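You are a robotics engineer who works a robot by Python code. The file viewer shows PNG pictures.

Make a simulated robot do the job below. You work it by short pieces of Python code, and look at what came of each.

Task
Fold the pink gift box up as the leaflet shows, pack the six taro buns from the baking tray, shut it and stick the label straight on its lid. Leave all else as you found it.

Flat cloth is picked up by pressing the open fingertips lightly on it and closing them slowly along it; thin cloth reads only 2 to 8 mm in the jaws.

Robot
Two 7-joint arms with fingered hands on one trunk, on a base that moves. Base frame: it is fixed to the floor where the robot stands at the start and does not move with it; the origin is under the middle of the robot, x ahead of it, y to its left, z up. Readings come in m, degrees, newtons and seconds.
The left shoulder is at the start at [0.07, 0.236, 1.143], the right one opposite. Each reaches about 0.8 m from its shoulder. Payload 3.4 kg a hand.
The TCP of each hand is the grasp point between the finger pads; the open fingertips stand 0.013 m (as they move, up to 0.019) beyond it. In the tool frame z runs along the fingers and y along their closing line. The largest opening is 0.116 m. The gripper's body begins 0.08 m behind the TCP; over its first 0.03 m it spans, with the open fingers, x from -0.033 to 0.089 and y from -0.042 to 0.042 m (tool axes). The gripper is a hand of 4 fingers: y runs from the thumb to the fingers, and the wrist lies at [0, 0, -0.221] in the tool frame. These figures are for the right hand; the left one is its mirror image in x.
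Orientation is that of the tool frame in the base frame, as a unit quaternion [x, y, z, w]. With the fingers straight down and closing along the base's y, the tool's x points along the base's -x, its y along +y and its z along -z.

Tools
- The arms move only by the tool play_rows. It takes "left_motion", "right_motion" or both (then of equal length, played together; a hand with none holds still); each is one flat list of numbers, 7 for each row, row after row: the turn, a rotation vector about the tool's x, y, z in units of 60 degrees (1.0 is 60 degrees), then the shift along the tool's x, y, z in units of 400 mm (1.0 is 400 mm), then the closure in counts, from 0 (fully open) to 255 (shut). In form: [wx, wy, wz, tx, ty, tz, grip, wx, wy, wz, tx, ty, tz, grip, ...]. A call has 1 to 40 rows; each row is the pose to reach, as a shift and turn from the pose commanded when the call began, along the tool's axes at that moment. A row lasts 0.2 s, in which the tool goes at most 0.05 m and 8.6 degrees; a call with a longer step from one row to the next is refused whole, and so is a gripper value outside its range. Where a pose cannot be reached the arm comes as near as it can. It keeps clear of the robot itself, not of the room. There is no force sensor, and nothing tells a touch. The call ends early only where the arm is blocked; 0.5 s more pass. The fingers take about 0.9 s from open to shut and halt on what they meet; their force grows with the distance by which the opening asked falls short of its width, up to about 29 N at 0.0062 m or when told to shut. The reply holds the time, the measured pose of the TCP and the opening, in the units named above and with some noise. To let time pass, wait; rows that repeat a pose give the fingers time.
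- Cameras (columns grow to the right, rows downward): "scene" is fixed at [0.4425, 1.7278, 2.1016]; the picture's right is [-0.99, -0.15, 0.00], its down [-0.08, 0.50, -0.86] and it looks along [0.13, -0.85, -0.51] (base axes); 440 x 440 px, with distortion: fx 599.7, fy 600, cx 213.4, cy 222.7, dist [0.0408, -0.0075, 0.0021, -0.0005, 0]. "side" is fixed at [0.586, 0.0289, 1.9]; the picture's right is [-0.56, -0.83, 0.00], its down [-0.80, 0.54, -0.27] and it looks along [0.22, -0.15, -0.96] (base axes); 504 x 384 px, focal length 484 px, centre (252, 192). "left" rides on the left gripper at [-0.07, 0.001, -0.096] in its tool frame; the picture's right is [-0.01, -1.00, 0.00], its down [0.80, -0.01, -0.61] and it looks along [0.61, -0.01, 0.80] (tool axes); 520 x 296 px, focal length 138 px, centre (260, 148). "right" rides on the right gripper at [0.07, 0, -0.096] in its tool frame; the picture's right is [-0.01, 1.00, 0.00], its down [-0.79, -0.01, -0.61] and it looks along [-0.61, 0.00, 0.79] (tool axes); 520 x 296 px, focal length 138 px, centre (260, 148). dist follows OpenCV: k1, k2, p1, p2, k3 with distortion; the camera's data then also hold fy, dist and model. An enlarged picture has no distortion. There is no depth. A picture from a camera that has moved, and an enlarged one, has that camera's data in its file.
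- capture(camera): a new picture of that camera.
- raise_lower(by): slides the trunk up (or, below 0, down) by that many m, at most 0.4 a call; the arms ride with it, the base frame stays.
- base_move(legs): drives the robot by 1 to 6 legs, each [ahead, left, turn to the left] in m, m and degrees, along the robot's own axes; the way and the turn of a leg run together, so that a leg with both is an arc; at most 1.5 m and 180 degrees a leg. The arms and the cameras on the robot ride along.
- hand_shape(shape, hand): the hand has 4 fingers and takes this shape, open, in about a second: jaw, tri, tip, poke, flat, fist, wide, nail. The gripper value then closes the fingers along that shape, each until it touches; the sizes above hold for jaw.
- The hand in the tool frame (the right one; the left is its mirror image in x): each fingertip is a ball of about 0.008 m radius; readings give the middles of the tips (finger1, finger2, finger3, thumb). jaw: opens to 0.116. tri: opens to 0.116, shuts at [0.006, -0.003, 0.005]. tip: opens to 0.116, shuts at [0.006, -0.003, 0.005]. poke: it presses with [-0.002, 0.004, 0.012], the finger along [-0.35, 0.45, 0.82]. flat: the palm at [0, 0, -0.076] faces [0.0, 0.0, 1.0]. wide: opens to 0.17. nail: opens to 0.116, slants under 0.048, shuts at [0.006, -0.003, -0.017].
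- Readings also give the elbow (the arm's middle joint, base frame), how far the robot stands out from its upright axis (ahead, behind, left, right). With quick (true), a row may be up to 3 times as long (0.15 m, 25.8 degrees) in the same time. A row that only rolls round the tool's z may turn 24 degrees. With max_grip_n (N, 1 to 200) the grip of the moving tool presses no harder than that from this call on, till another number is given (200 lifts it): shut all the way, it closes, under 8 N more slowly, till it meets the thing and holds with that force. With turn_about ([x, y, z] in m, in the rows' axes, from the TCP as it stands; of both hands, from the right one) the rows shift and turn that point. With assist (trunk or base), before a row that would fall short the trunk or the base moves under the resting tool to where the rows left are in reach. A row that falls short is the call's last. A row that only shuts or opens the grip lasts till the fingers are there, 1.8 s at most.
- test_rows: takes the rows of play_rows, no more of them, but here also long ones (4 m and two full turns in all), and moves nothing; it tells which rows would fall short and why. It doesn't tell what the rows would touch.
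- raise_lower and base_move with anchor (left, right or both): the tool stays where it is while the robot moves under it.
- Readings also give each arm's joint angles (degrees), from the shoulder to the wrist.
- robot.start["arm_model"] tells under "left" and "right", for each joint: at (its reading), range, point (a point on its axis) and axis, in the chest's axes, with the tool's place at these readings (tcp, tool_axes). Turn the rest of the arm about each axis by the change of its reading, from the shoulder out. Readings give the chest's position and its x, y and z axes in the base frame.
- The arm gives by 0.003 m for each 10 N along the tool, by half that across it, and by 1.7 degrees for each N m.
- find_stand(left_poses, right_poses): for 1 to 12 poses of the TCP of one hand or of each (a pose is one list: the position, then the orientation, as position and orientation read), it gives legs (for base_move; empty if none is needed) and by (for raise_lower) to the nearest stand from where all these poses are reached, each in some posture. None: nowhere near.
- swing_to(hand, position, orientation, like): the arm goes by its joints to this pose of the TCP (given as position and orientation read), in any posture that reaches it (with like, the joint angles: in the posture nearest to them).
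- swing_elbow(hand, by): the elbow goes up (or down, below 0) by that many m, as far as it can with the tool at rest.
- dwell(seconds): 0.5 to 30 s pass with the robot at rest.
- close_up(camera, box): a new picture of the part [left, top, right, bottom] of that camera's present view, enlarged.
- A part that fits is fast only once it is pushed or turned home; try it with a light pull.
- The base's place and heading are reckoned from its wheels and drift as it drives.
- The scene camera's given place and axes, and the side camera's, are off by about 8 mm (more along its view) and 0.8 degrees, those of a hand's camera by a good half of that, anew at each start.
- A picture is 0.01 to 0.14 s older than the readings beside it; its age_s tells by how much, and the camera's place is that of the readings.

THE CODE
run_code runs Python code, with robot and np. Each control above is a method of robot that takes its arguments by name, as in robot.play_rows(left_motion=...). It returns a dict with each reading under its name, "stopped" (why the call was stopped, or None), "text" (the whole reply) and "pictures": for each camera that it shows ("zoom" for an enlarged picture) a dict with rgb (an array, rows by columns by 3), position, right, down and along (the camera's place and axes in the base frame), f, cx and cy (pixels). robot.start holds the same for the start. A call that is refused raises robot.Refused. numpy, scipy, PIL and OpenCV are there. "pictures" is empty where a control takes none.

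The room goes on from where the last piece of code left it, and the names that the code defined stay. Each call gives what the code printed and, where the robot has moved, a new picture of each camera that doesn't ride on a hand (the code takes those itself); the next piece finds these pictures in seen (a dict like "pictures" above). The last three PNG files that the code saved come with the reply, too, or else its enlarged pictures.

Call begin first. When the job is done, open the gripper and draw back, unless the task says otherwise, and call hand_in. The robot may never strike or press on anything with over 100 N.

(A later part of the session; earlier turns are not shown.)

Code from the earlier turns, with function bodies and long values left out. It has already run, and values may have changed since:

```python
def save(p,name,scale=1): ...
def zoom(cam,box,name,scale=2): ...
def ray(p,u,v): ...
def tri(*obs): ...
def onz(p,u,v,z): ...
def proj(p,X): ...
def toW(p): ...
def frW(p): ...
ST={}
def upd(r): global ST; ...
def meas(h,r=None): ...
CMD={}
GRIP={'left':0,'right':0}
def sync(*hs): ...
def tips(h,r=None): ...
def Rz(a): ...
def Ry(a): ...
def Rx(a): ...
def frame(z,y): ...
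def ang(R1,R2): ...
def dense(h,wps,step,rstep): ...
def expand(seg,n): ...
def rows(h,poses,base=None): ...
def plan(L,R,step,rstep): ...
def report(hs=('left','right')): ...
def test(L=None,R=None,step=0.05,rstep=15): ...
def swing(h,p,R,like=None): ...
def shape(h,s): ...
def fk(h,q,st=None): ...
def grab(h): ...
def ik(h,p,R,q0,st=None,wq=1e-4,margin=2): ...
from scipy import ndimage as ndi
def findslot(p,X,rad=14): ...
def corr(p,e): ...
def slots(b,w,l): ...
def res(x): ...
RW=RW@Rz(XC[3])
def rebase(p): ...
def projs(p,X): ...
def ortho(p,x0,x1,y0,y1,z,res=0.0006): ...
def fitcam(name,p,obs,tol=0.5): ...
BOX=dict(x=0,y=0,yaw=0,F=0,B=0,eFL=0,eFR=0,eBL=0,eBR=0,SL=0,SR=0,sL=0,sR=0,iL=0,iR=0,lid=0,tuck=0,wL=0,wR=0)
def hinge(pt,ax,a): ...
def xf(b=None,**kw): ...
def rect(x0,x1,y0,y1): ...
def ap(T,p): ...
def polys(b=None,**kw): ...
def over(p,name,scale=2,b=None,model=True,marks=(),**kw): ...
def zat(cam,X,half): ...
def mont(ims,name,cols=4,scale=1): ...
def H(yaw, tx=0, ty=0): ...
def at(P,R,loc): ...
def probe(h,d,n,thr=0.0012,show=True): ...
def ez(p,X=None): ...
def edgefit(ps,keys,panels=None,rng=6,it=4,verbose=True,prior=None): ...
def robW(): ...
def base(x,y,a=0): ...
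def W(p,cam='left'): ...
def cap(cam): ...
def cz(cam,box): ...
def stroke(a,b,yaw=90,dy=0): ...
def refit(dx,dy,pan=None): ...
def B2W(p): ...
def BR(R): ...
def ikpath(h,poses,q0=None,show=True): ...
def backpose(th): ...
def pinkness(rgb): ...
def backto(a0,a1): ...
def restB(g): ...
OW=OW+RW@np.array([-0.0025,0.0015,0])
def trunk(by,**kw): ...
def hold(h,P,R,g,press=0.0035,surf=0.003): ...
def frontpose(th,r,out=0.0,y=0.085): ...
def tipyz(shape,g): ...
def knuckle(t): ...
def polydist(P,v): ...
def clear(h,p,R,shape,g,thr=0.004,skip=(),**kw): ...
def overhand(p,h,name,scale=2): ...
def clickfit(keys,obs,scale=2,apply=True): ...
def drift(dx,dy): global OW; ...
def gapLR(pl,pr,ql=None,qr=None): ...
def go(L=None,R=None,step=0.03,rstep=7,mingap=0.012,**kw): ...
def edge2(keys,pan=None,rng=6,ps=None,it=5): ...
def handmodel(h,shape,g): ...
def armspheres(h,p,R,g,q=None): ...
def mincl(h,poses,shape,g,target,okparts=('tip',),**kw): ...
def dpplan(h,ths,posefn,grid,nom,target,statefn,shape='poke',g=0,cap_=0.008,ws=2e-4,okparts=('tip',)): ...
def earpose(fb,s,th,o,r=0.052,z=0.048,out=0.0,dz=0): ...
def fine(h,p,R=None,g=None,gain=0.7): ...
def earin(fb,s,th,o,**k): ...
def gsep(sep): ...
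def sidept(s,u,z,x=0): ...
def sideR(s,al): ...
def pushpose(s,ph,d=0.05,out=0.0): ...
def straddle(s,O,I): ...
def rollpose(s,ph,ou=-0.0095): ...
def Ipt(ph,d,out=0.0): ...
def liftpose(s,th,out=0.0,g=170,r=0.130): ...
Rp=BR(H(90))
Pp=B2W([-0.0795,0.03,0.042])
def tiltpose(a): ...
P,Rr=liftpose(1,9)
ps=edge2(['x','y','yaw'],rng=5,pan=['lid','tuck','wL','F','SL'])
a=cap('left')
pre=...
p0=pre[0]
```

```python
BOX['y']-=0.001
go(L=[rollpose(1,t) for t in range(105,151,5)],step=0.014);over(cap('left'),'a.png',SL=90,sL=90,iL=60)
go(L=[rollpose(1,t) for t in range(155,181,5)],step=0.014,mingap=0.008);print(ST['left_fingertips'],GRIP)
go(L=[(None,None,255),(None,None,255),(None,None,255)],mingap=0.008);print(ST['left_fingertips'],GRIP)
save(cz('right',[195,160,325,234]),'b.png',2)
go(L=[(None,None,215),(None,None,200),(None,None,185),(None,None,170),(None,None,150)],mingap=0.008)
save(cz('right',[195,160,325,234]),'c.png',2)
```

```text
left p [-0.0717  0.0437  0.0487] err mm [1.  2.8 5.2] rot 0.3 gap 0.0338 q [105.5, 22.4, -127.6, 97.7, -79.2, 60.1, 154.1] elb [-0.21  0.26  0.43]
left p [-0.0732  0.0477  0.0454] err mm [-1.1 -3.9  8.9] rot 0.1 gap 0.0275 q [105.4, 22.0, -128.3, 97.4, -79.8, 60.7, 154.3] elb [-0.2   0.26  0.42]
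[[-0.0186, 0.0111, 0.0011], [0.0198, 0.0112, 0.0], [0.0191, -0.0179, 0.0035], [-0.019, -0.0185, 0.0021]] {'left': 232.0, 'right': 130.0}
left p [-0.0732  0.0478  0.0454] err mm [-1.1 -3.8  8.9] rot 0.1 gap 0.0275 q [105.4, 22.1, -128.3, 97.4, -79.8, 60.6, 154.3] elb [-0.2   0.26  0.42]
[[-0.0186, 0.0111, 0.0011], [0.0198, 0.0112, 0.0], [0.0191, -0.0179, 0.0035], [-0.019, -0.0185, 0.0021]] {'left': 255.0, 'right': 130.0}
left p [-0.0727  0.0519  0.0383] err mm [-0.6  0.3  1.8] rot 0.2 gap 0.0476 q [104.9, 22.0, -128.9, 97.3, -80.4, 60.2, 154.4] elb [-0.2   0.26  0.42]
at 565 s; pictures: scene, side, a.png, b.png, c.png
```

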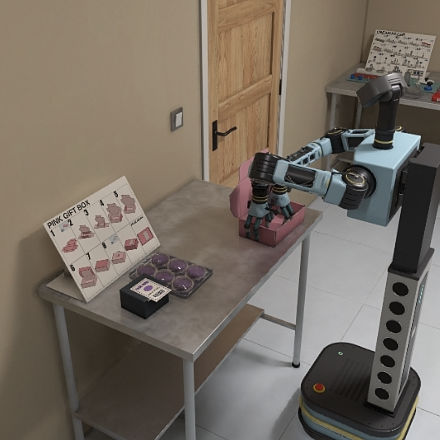

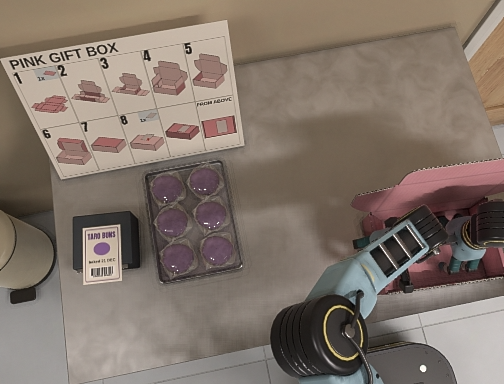

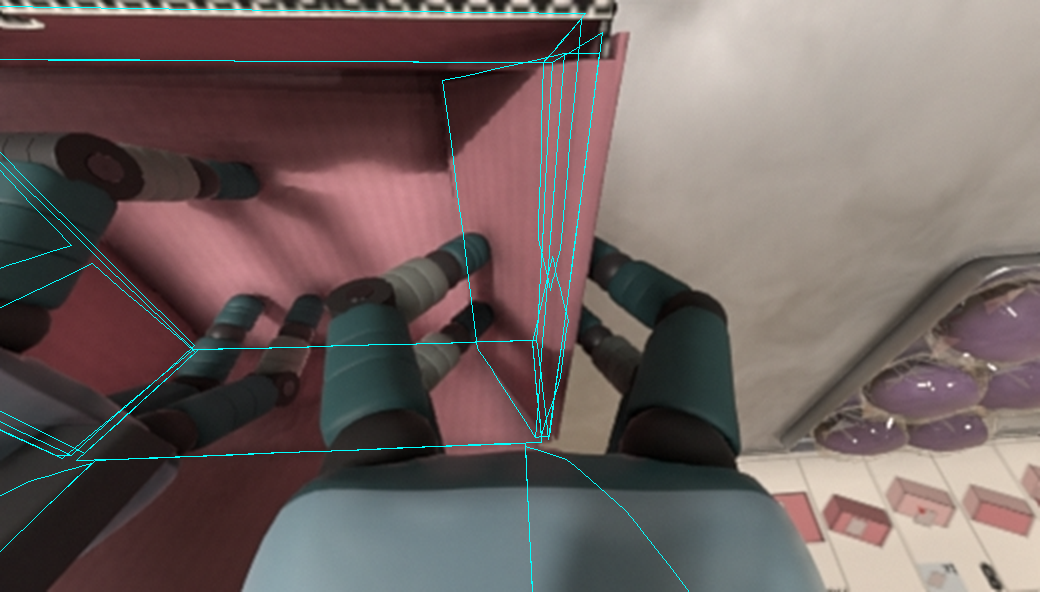

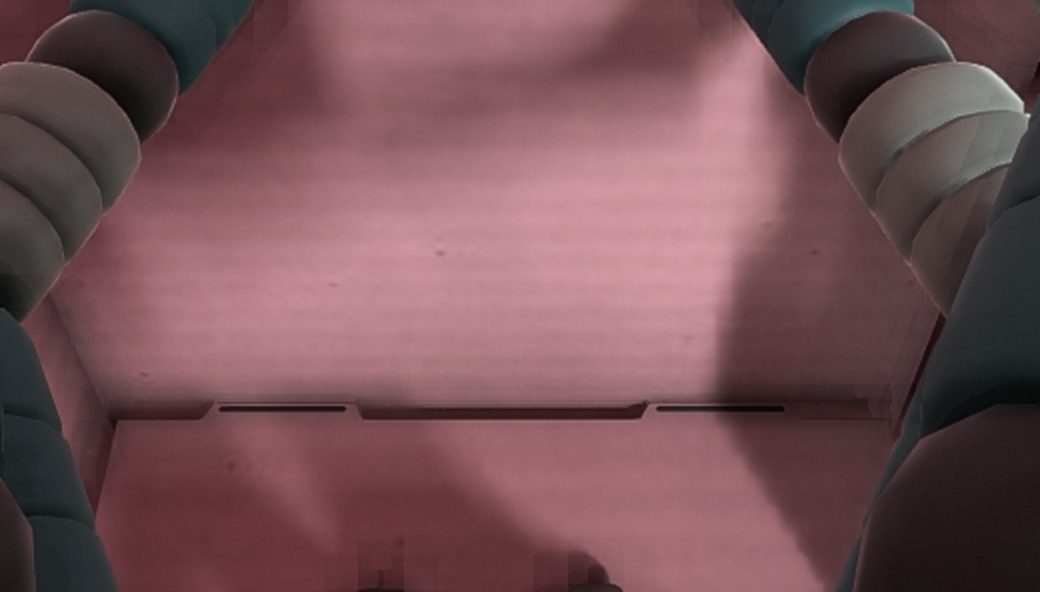

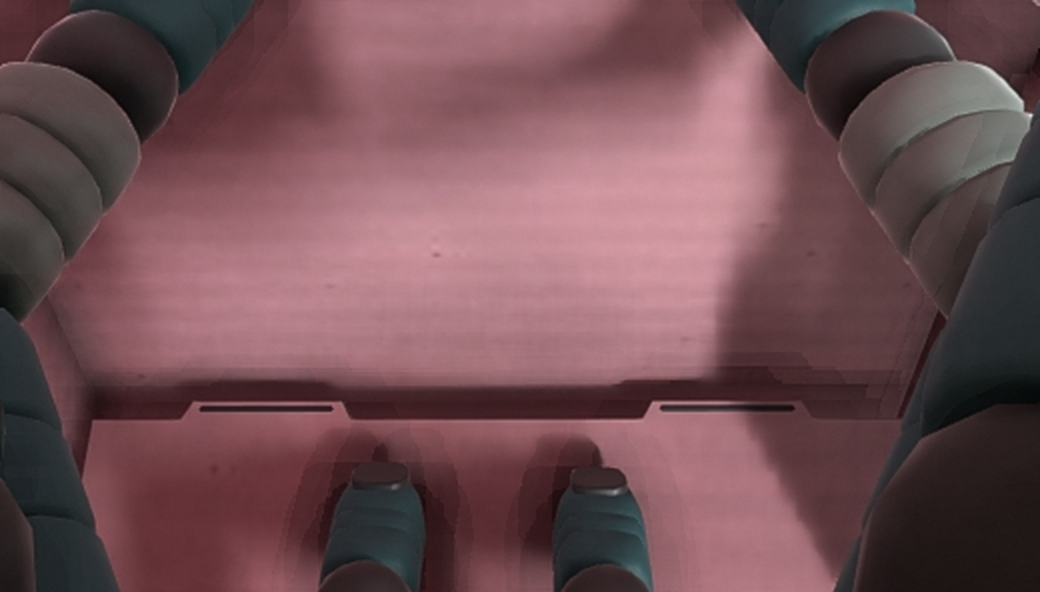

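```python
over(cap('left'),'a.png',SL=90,sL=90,iL=70);save(cz('left',[200,0,340,80]),'b.png',2);save(cz('scene',[230,200,300,270]),'c.png',2);print(tips('left'),B2W([0,.1215,0]))
```

```text
[[-0.0934  0.0227  0.0315]
 [-0.055   0.0197  0.0301]
 [-0.0518  0.0827  0.0364]
 [-0.0905  0.0847  0.0373]] [-0.0719  0.0554  0.    ]
at 565 s; pictures: a.png, b.png, c.png
```

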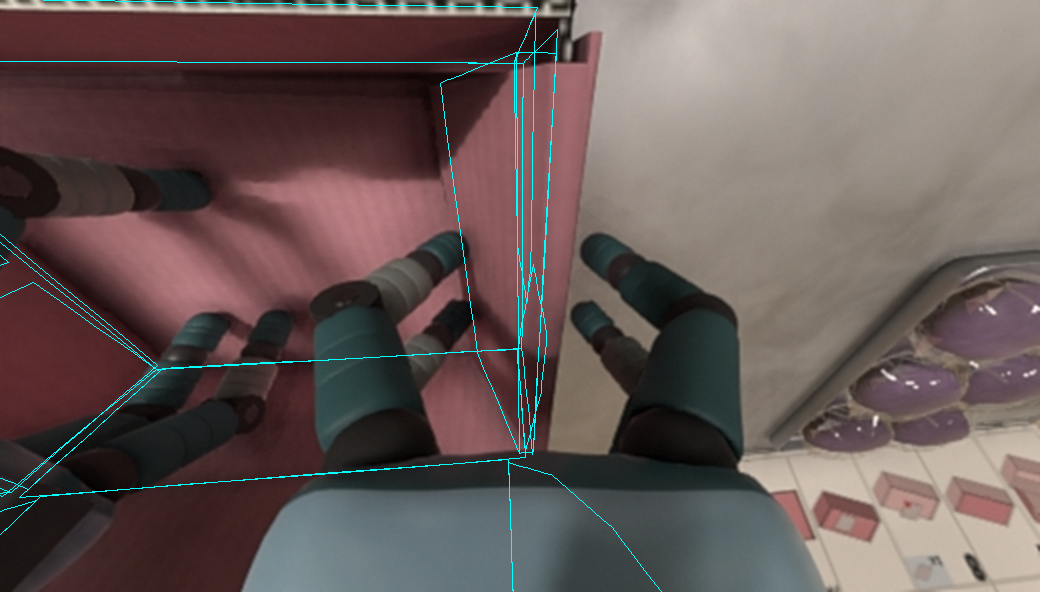

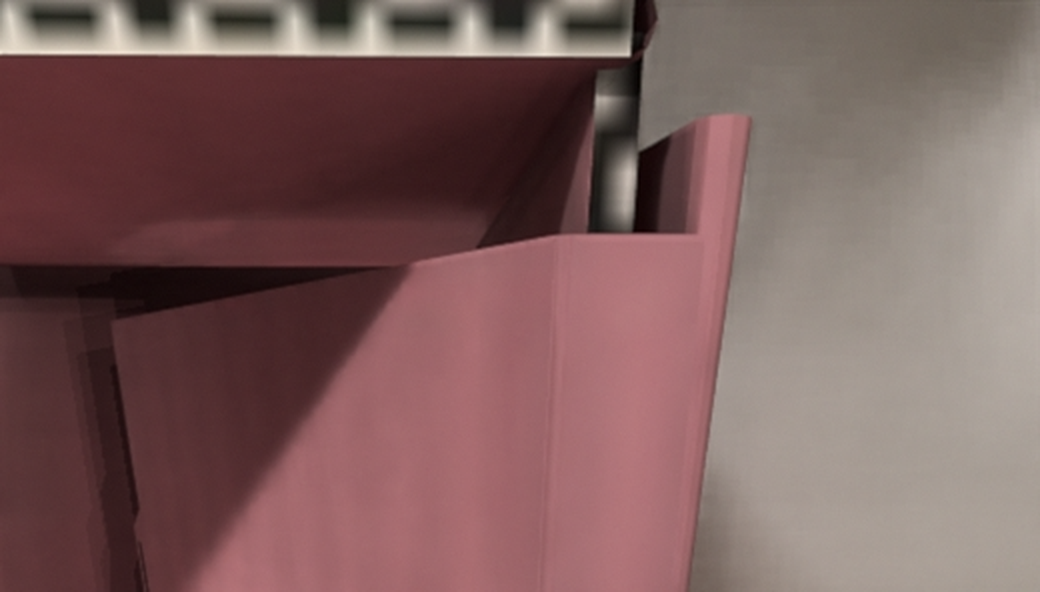

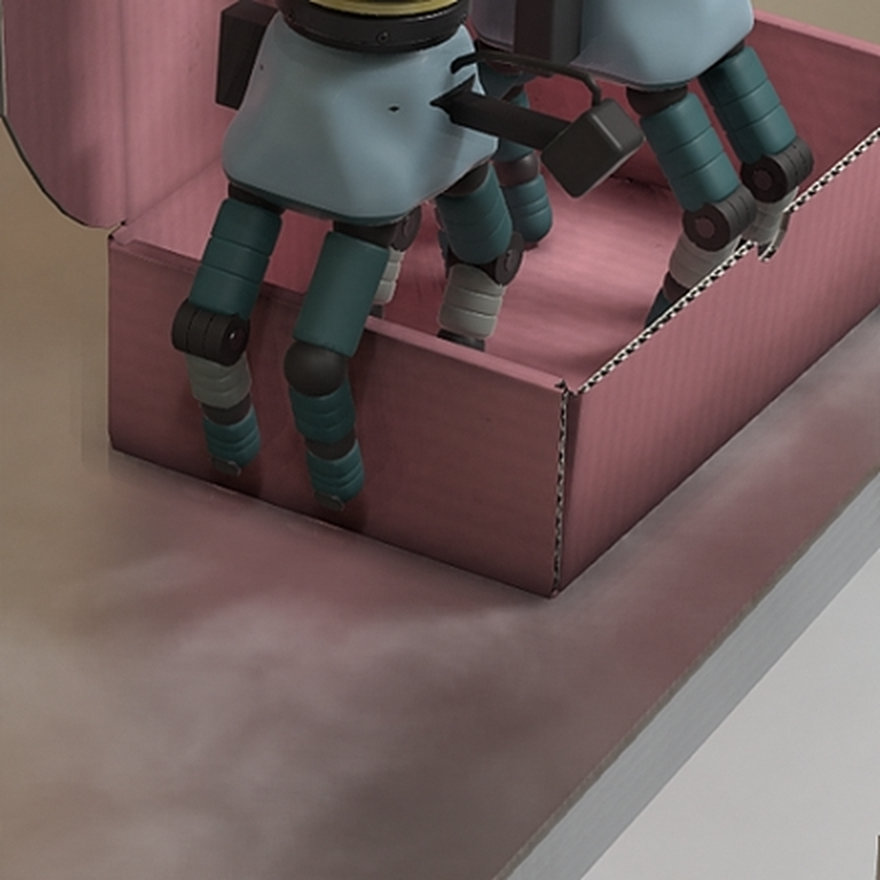

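```python
go(L=[(CMD['left'][0]+[0,0.001,-0.008],None)],step=0.004,mingap=0.008)
go(L=[(CMD['left'][0]+[0,0.002,0],None,180),(CMD['left'][0]+[0,0.004,0],None,205),(None,None,230),(None,None,255),(None,None,255)],mingap=0.008);print(ST['left_fingertips'],GRIP)
save(cz('right',[195,160,325,234]),'a.png',2);over(cap('left'),'b.png',SL=90,sL=90,iL=90)
```

```text
left p [-0.0736  0.053   0.0299] err mm [-1.5  0.4  1.4] rot 0.4 gap 0.0476 q [104.0, 21.9, -129.4, 97.0, -81.1, 59.4, 154.6] elb [-0.2   0.25  0.42]
left p [-0.0732  0.0548  0.0305] err mm [-1.1 -1.8  2. ] rot 0.3 gap 0.0306 q [104.1, 22.4, -129.5, 97.3, -81.2, 59.2, 154.3] elb [-0.2   0.26  0.42]
[[-0.0188, 0.025, 0.0054], [0.019, 0.0241, 0.0042], [0.0189, -0.0164, 0.0026], [-0.0191, -0.0191, 0.0033]] {'left': 255.0, 'right': 130.0}
at 579 s; pictures: scene, side, a.png, b.png
```

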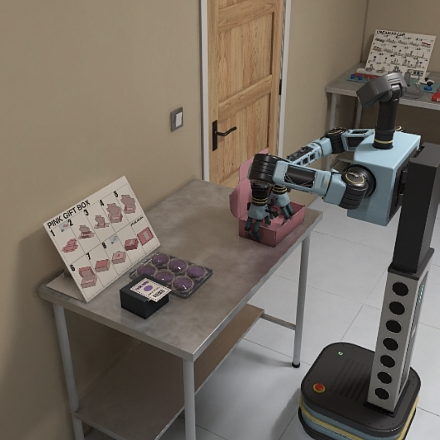

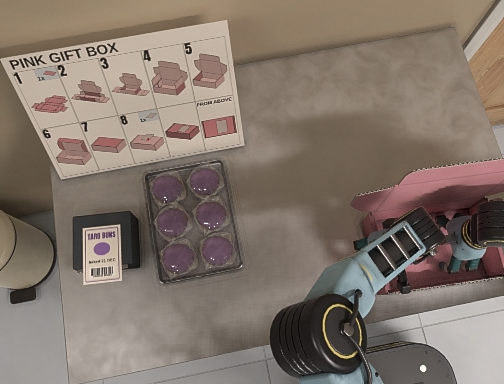

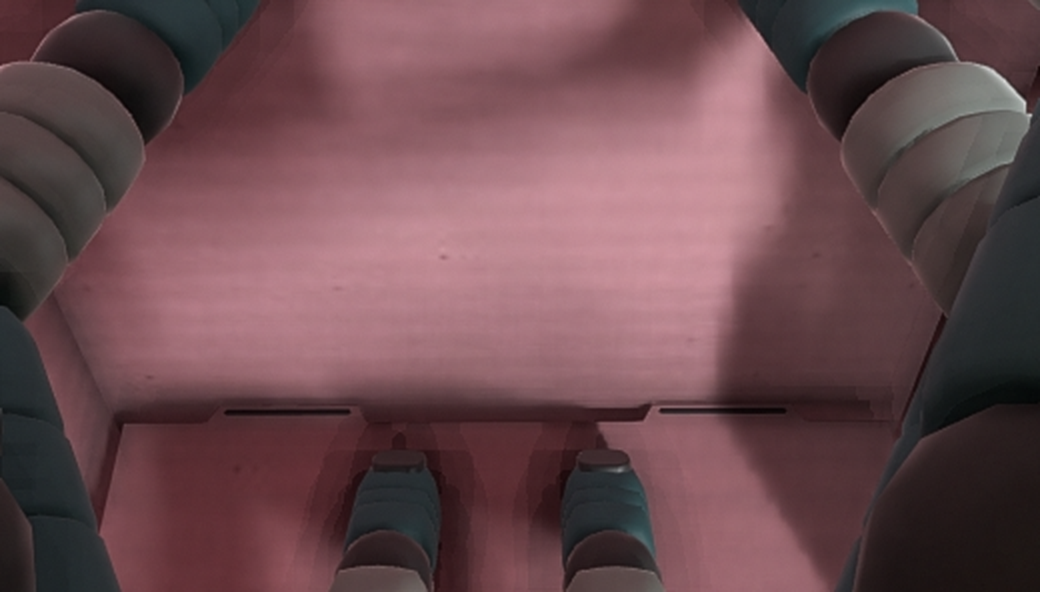

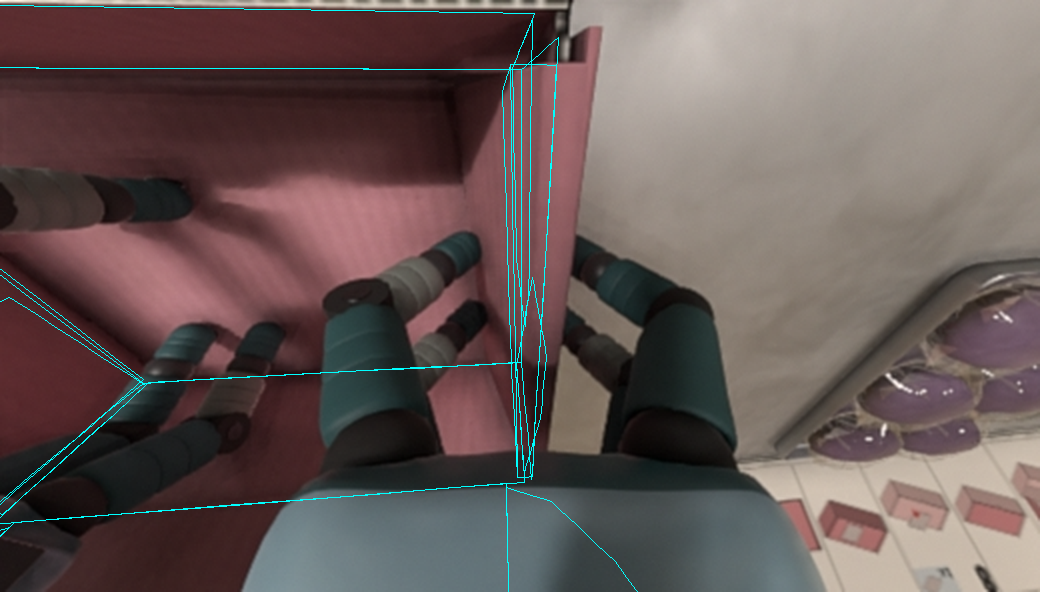

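```python
for i in range(3):
    go(L=[(CMD['left'][0]+[0,0.004,0.0007],None)],step=0.002,mingap=0.008);print(ST['left_fingertips'])
save(cz('right',[195,160,325,234]),'a.png',2);over(cap('left'),'b.png',SL=90,sL=90,iL=90)
```

```text
left p [-0.0731  0.056   0.0298] err mm [-1.  -4.6  0.6] rot 0.3 gap 0.0304 q [104.1, 23.0, -129.6, 97.5, -81.3, 59.0, 153.9] elb [-0.2   0.26  0.42]
[[-0.0189, 0.0261, 0.006], [0.019, 0.0241, 0.0042], [0.0189, -0.0164, 0.0026], [-0.0191, -0.0191, 0.0033]]
left p [-0.0719  0.0615  0.0313] err mm [ 0.2 -3.1  1.4] rot 0.3 gap 0.0287 q [104.4, 23.7, -129.7, 97.8, -81.4, 59.1, 153.4] elb [-0.2   0.27  0.42]
[[-0.0197, 0.0252, 0.0045], [0.019, 0.0241, 0.0042], [0.0191, -0.0122, 0.001], [-0.0186, -0.0158, 0.0021]]
left p [-0.0725  0.0664  0.0316] err mm [-0.4 -2.2  1. ] rot 0.4 gap 0.0168 q [104.6, 24.5, -130.1, 98.3, -81.6, 58.9, 153.4] elb [-0.21  0.27  0.42]
[[-0.0182, 0.014, 0.0021], [0.0189, 0.0131, 0.0032], [0.019, -0.0063, 0.0002], [-0.0192, -0.0062, -0.0003]]
at 586 s; pictures: scene, side, a.png, b.png
```

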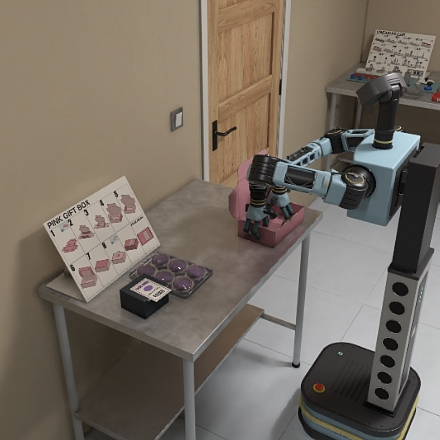

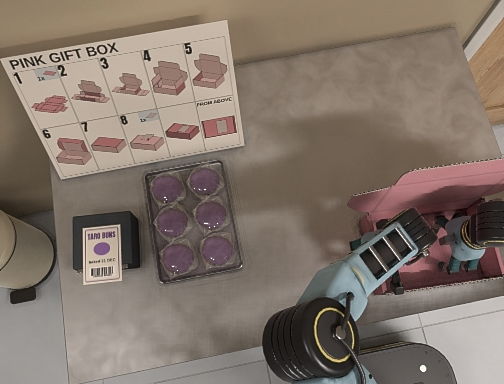

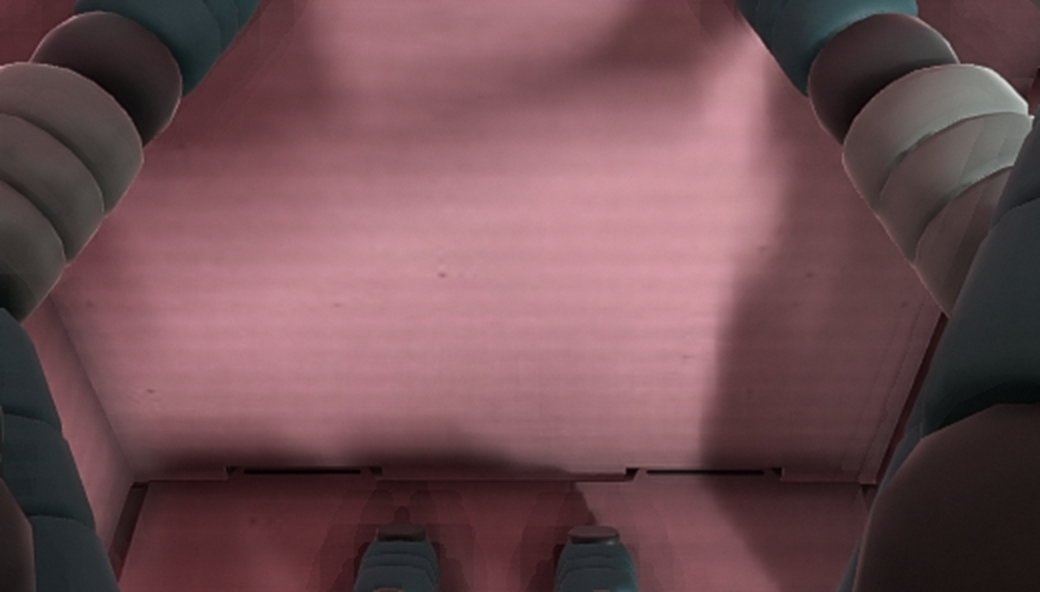

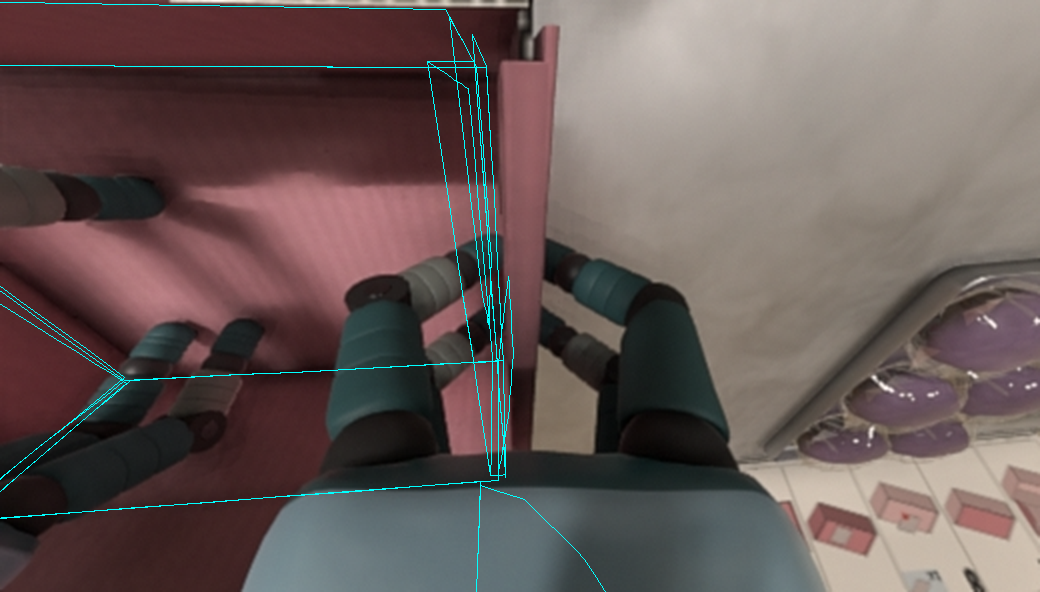

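```python
go(L=[(CMD['left'][0]+[0,-0.004,0],None,200),(None,None,160)],mingap=0.008)
save(cz('right',[195,160,325,234]),'a.png',2)
go(L=[(CMD['left'][0]+[0,0,0.075],None),([-0.14,0.38,0.15],H(110,0,-10))],step=0.025,quiet=True,mingap=0.008)
go(R=[(CMD['right'][0]+[0,0,0.015],None),(CMD['right'][0]+[-0.01,0,0.11],None),([-0.14,-0.38,0.14],H(70))],step=0.025,quiet=True)
BOX.update(SL=90,sL=90,iL=90,eBL=90,eFL=90,eBR=90,eFR=90,y=BOX['y']+0.005)
ps=edge2(['x','y','yaw','B','F'],rng=6,pan=['SL','sL','lid','tuck','wL','wR','F','sR']);save(cz('side',[340,170,504,295]),'b.png',2);over(cz('scene',[210,140,320,250]),'c.png')
```

```text
left p [-0.0726  0.066   0.0316] err mm [-0.5  1.4  1. ] rot 0.2 gap 0.0432 q [104.6, 23.9, -129.8, 98.1, -81.5, 59.5, 153.7] elb [-0.2   0.27  0.42]
{'x': -0.0775, 'y': -0.0612, 'yaw': -3.3674, 'B': 87.118, 'F': 88.0509} n [172, 205] med 0.43
at 597 s; pictures: scene, side, a.png, b.png, c.png
```

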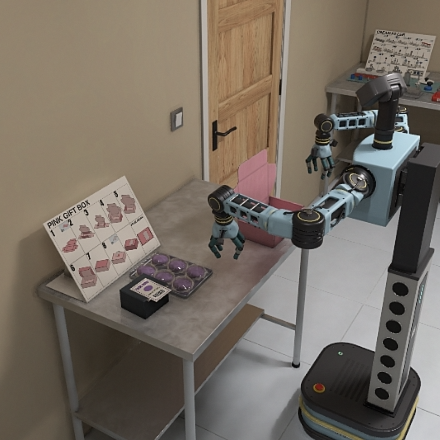

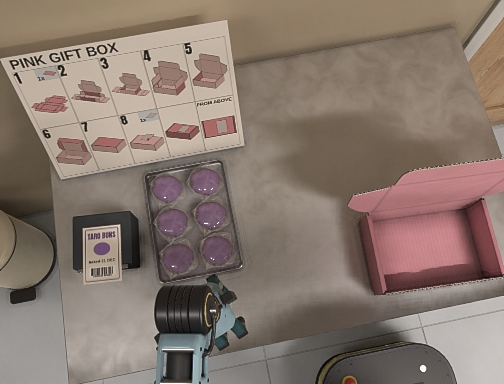

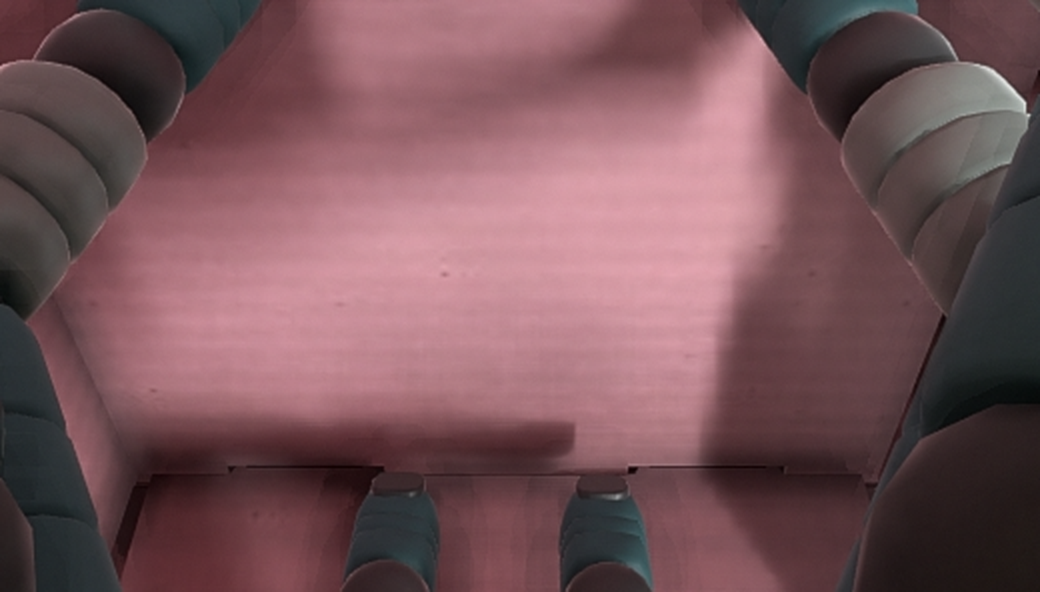

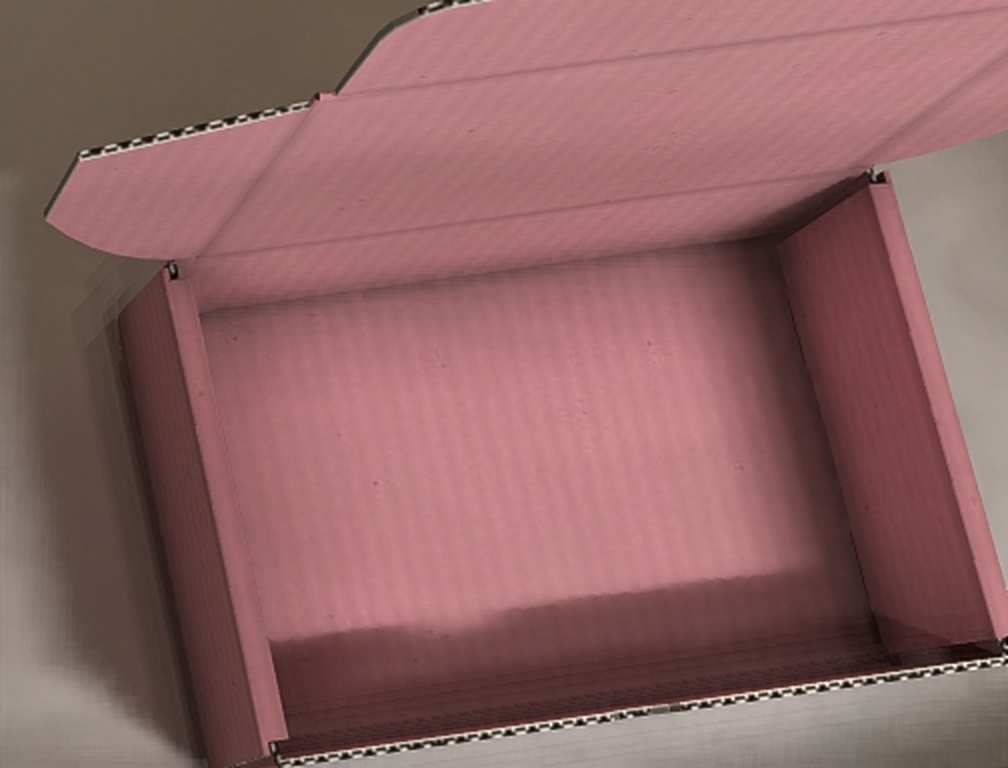

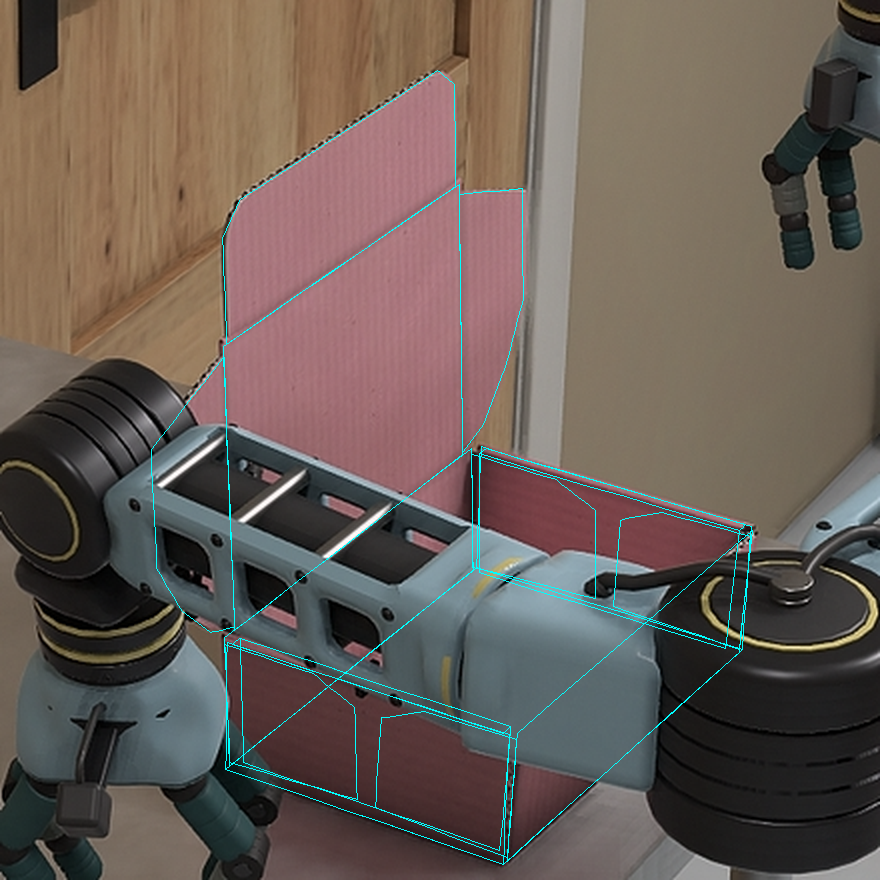

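```python
Rp=BR(H(90));Pp=B2W([-0.0795,0.0,0.042])
go(L=[(Pp+[0.03,0.15,0.1],Rp,170),(Pp+[0,0,0.075],Rp)],quiet=True);fine('left',Pp+[0,0,0.055],Rp)
go(L=[(Pp,Rp)],step=0.015,quiet=True)
go(L=[(None,None,225),(None,None,255)])
go(L=[([-0.0795,0.10,0.043],H(90))],step=0.012)
go(L=[(None,None,170),(None,None,170),([-0.0795,0.10,0.12],None),([-0.16,0.3,0.18],None)],R=[(None,None),(None,None),(None,None),([-0.2,-0.45,0.18],None)],quiet=True)
BOX.update(x=0,y=0.1,yaw=0);SB2=[220,90,470,330];CB=[150,150,320,320]
ps=edge2(['x','y','yaw'],rng=10,pan=['SL','sL','lid','tuck','wL','wR','F','sR','SR']);over(ps[1],'a.png')
p=zat('scene',[0.0,-0.1,-0.6],70);save(p,'b.png',2);pSh=p
```

```text
left p [-0.1571 -0.0568  0.0425] err mm [-0.3 -0.3  0.5] rot 0.1 gap 0.0127 q [99.3, 13.4, -118.5, 106.8, -88.5, 62.2, 86.8] elb [-0.19  0.22  0.41]
left p [-0.0825  0.1021  0.0415] err mm [-3.   2.1 -1.5] rot 0.5 gap 0.0128 q [102.3, 38.8, -124.8, 105.3, -87.1, 61.1, 62.1] elb [-0.23  0.33  0.4 ]
{'x': 0.0033, 'y': 0.0976, 'yaw': -0.9518} n [162, 311] med 0.91
at 613 s; pictures: scene, side, a.png, b.png
```

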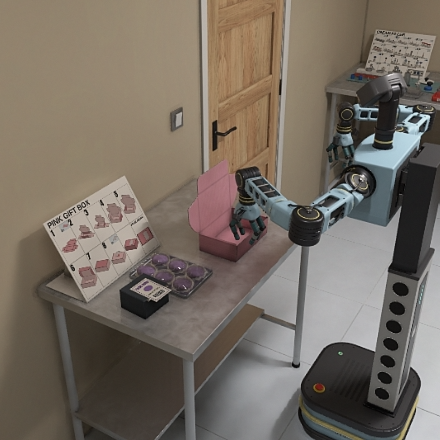

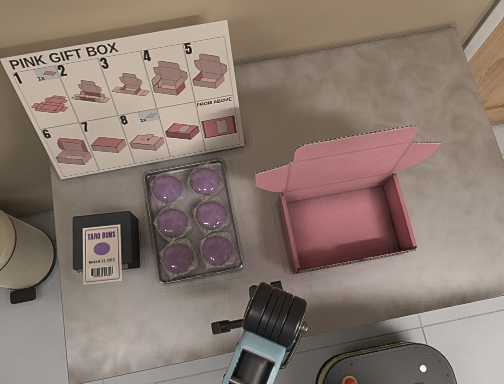

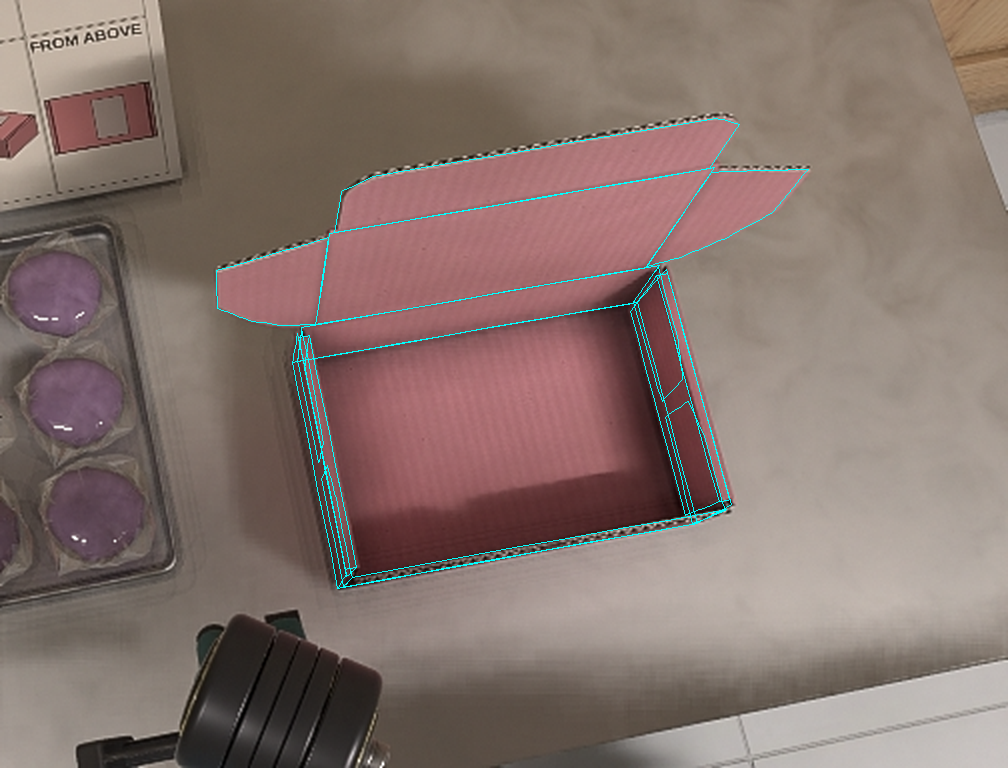

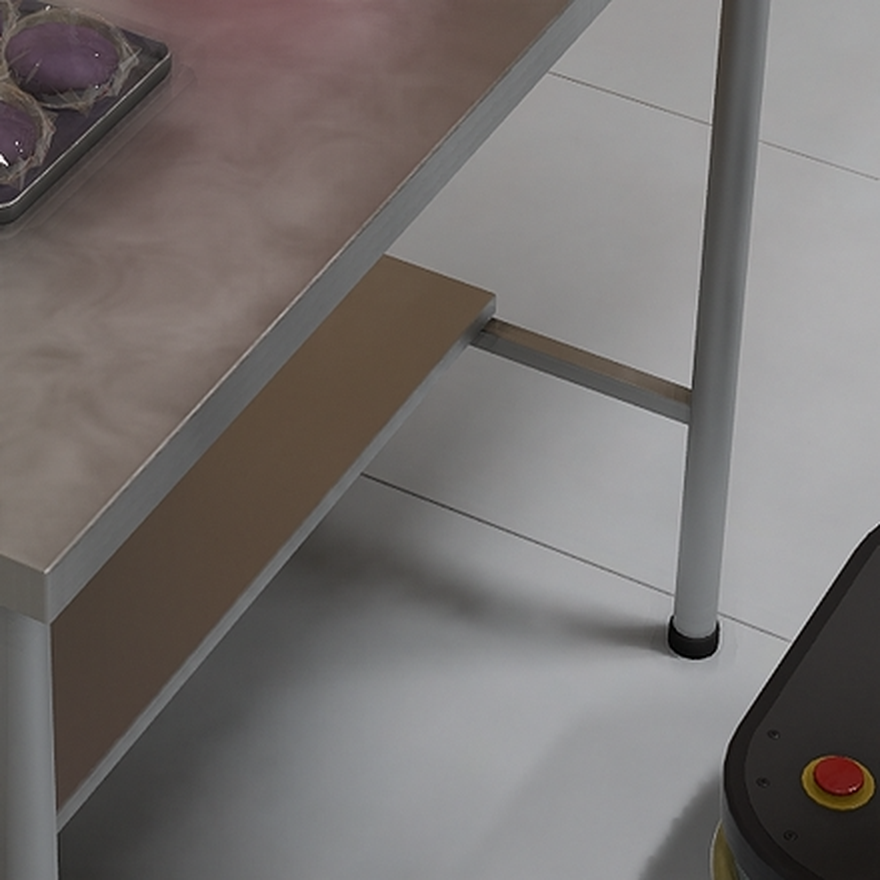

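```python
base(-0.52,0.15);base(-0.43,0.15)
go(L=[([-0.02,0.25,0.14],H(90))],quiet=True)
a=cap('left');over(a,'a.png')
go(L=[([-0.03,0.42,0.12],H(150))],quiet=True);a2=cap('left');save(a2,'b.png',2)
```

```text
None (array([-0.5233,  0.1645]), np.float64(0.09456515016181655))
None (array([-0.4325,  0.1501]), np.float64(0.29456515016181584))
at 622 s; pictures: scene, side, a.png, b.png
```

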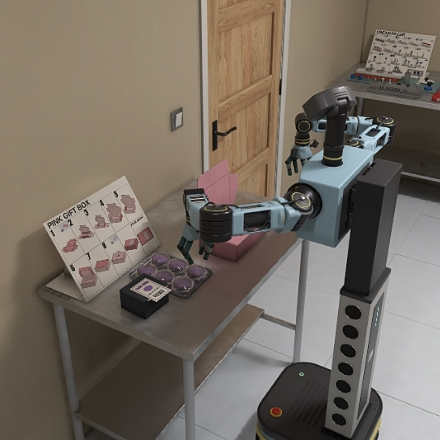

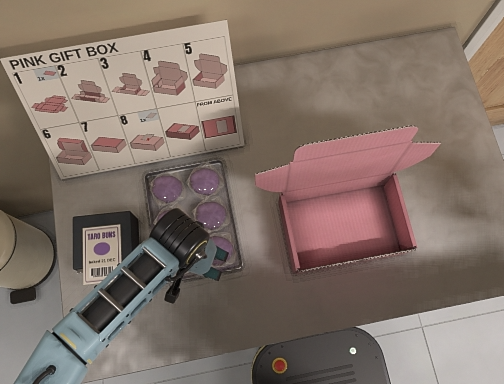

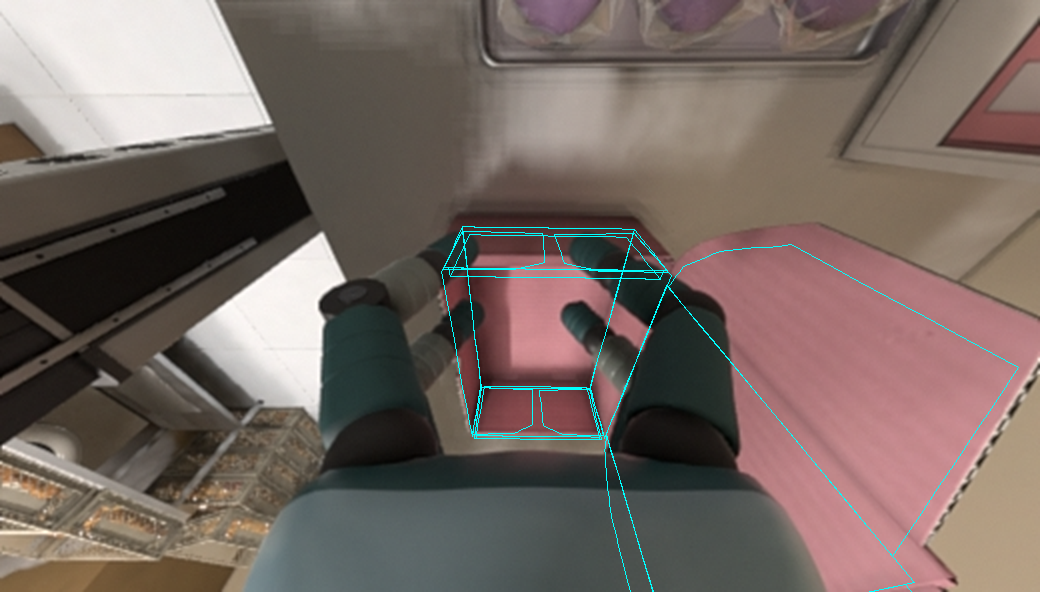

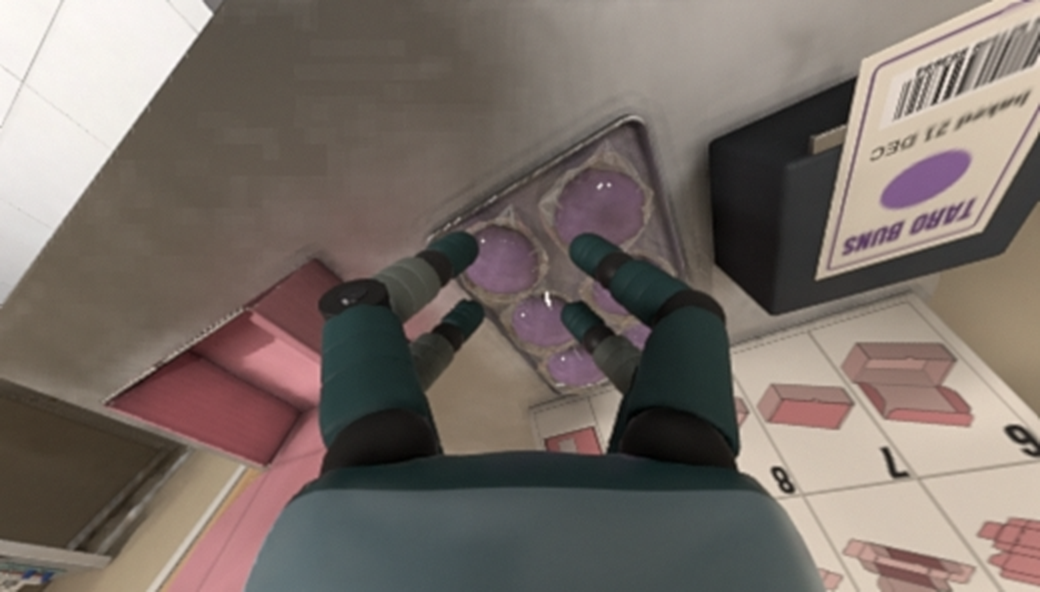

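```python
b=clickfit(['x','y','yaw'],[(a,'bot',(-.079,.123,0),(455,215)),(a,'bot',(.079,.123,0),(633,216)),(a,'wL',(.212,.1725),(818,223)),(a2,'bot',(-.079,.123,0),(316,258)),(a2,'F',(-.1494,.118),(246,305)),(a2,'F',(-.1494,-.118),(105,403)),(a2,'B',(.1494,-.118),(264,467))],apply=False);print(BOX['x'],BOX['y'],BOX['yaw'])
def drift3(b):
    global OW,RW
    d=b['yaw']-BOX['yaw'];o=np.array([b['x'],b['y'],0])-Rz(d)@np.array([BOX['x'],BOX['y'],0]);OW=OW+RW@o;RW=RW@Rz(d);sync()
b['yaw']=BOX['yaw']+0.5*(b['yaw']-BOX['yaw']);drift3(b)
go(L=[([-0.1,0.36,0.16],H(120))],quiet=True);go(L=[([-0.16,0.24,0.2],H(90))],quiet=True)
pb=cz('side',[130,150,260,290]);pc=zat('scene',[0.08,0.4,0.03],38);save(pb,'a.png',2);save(pc,'b.png',2)
def bunblobs(p):
    x=p['rgb'].astype(float);m=(x[...,2]-x[...,1]>18)&(x[...,0]-x[...,1]>12);m=ndi.binary_fill_holes(ndi.binary_closing(m,iterations=2));m=ndi.binary_opening(m,iterations=3)
    lab,n=ndi.label(m);out=[]
    for i in range(1,n+1):
        A=(lab==i).sum()
        if A>400: cy,cx=ndi.center_of_mass(lab==i);out.append((cx+.5,cy+.5,np.sqrt(A/np.pi)))
    return out
for u,v,r in bunblobs(pb):
    X=onz(pb,u,v,0.018);print(X,2*r/pb['f']*((X-pb['position'])@pb['along']),projs(pc,np.array([X]))[0]*2)
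```

```text
{'x': 0.0004, 'y': 0.1091, 'yaw': -1.7299} [  3.   -4.2   3.9  -0.1 -11.8  -2.3   5.1   0.6   6.8   7.   -0.4  -2.7   4.1  -1.4]
0.0032501718558826487 0.09764180483465279 -0.9517817994102212
[0.1531 0.3623 0.018 ] 0.0391684569023766 [318.6969 345.7165]
[0.1511 0.4443 0.018 ] 0.031259668949575256 [167.2568 476.4367]
[0.081  0.3543 0.018 ] 0.027381696670786597 [523.004  398.3966]
[0.0531 0.5958 0.018 ] 0.01745227666572999 [124.4273 841.4456]
at 625 s; pictures: scene, side, a.png, b.png
```

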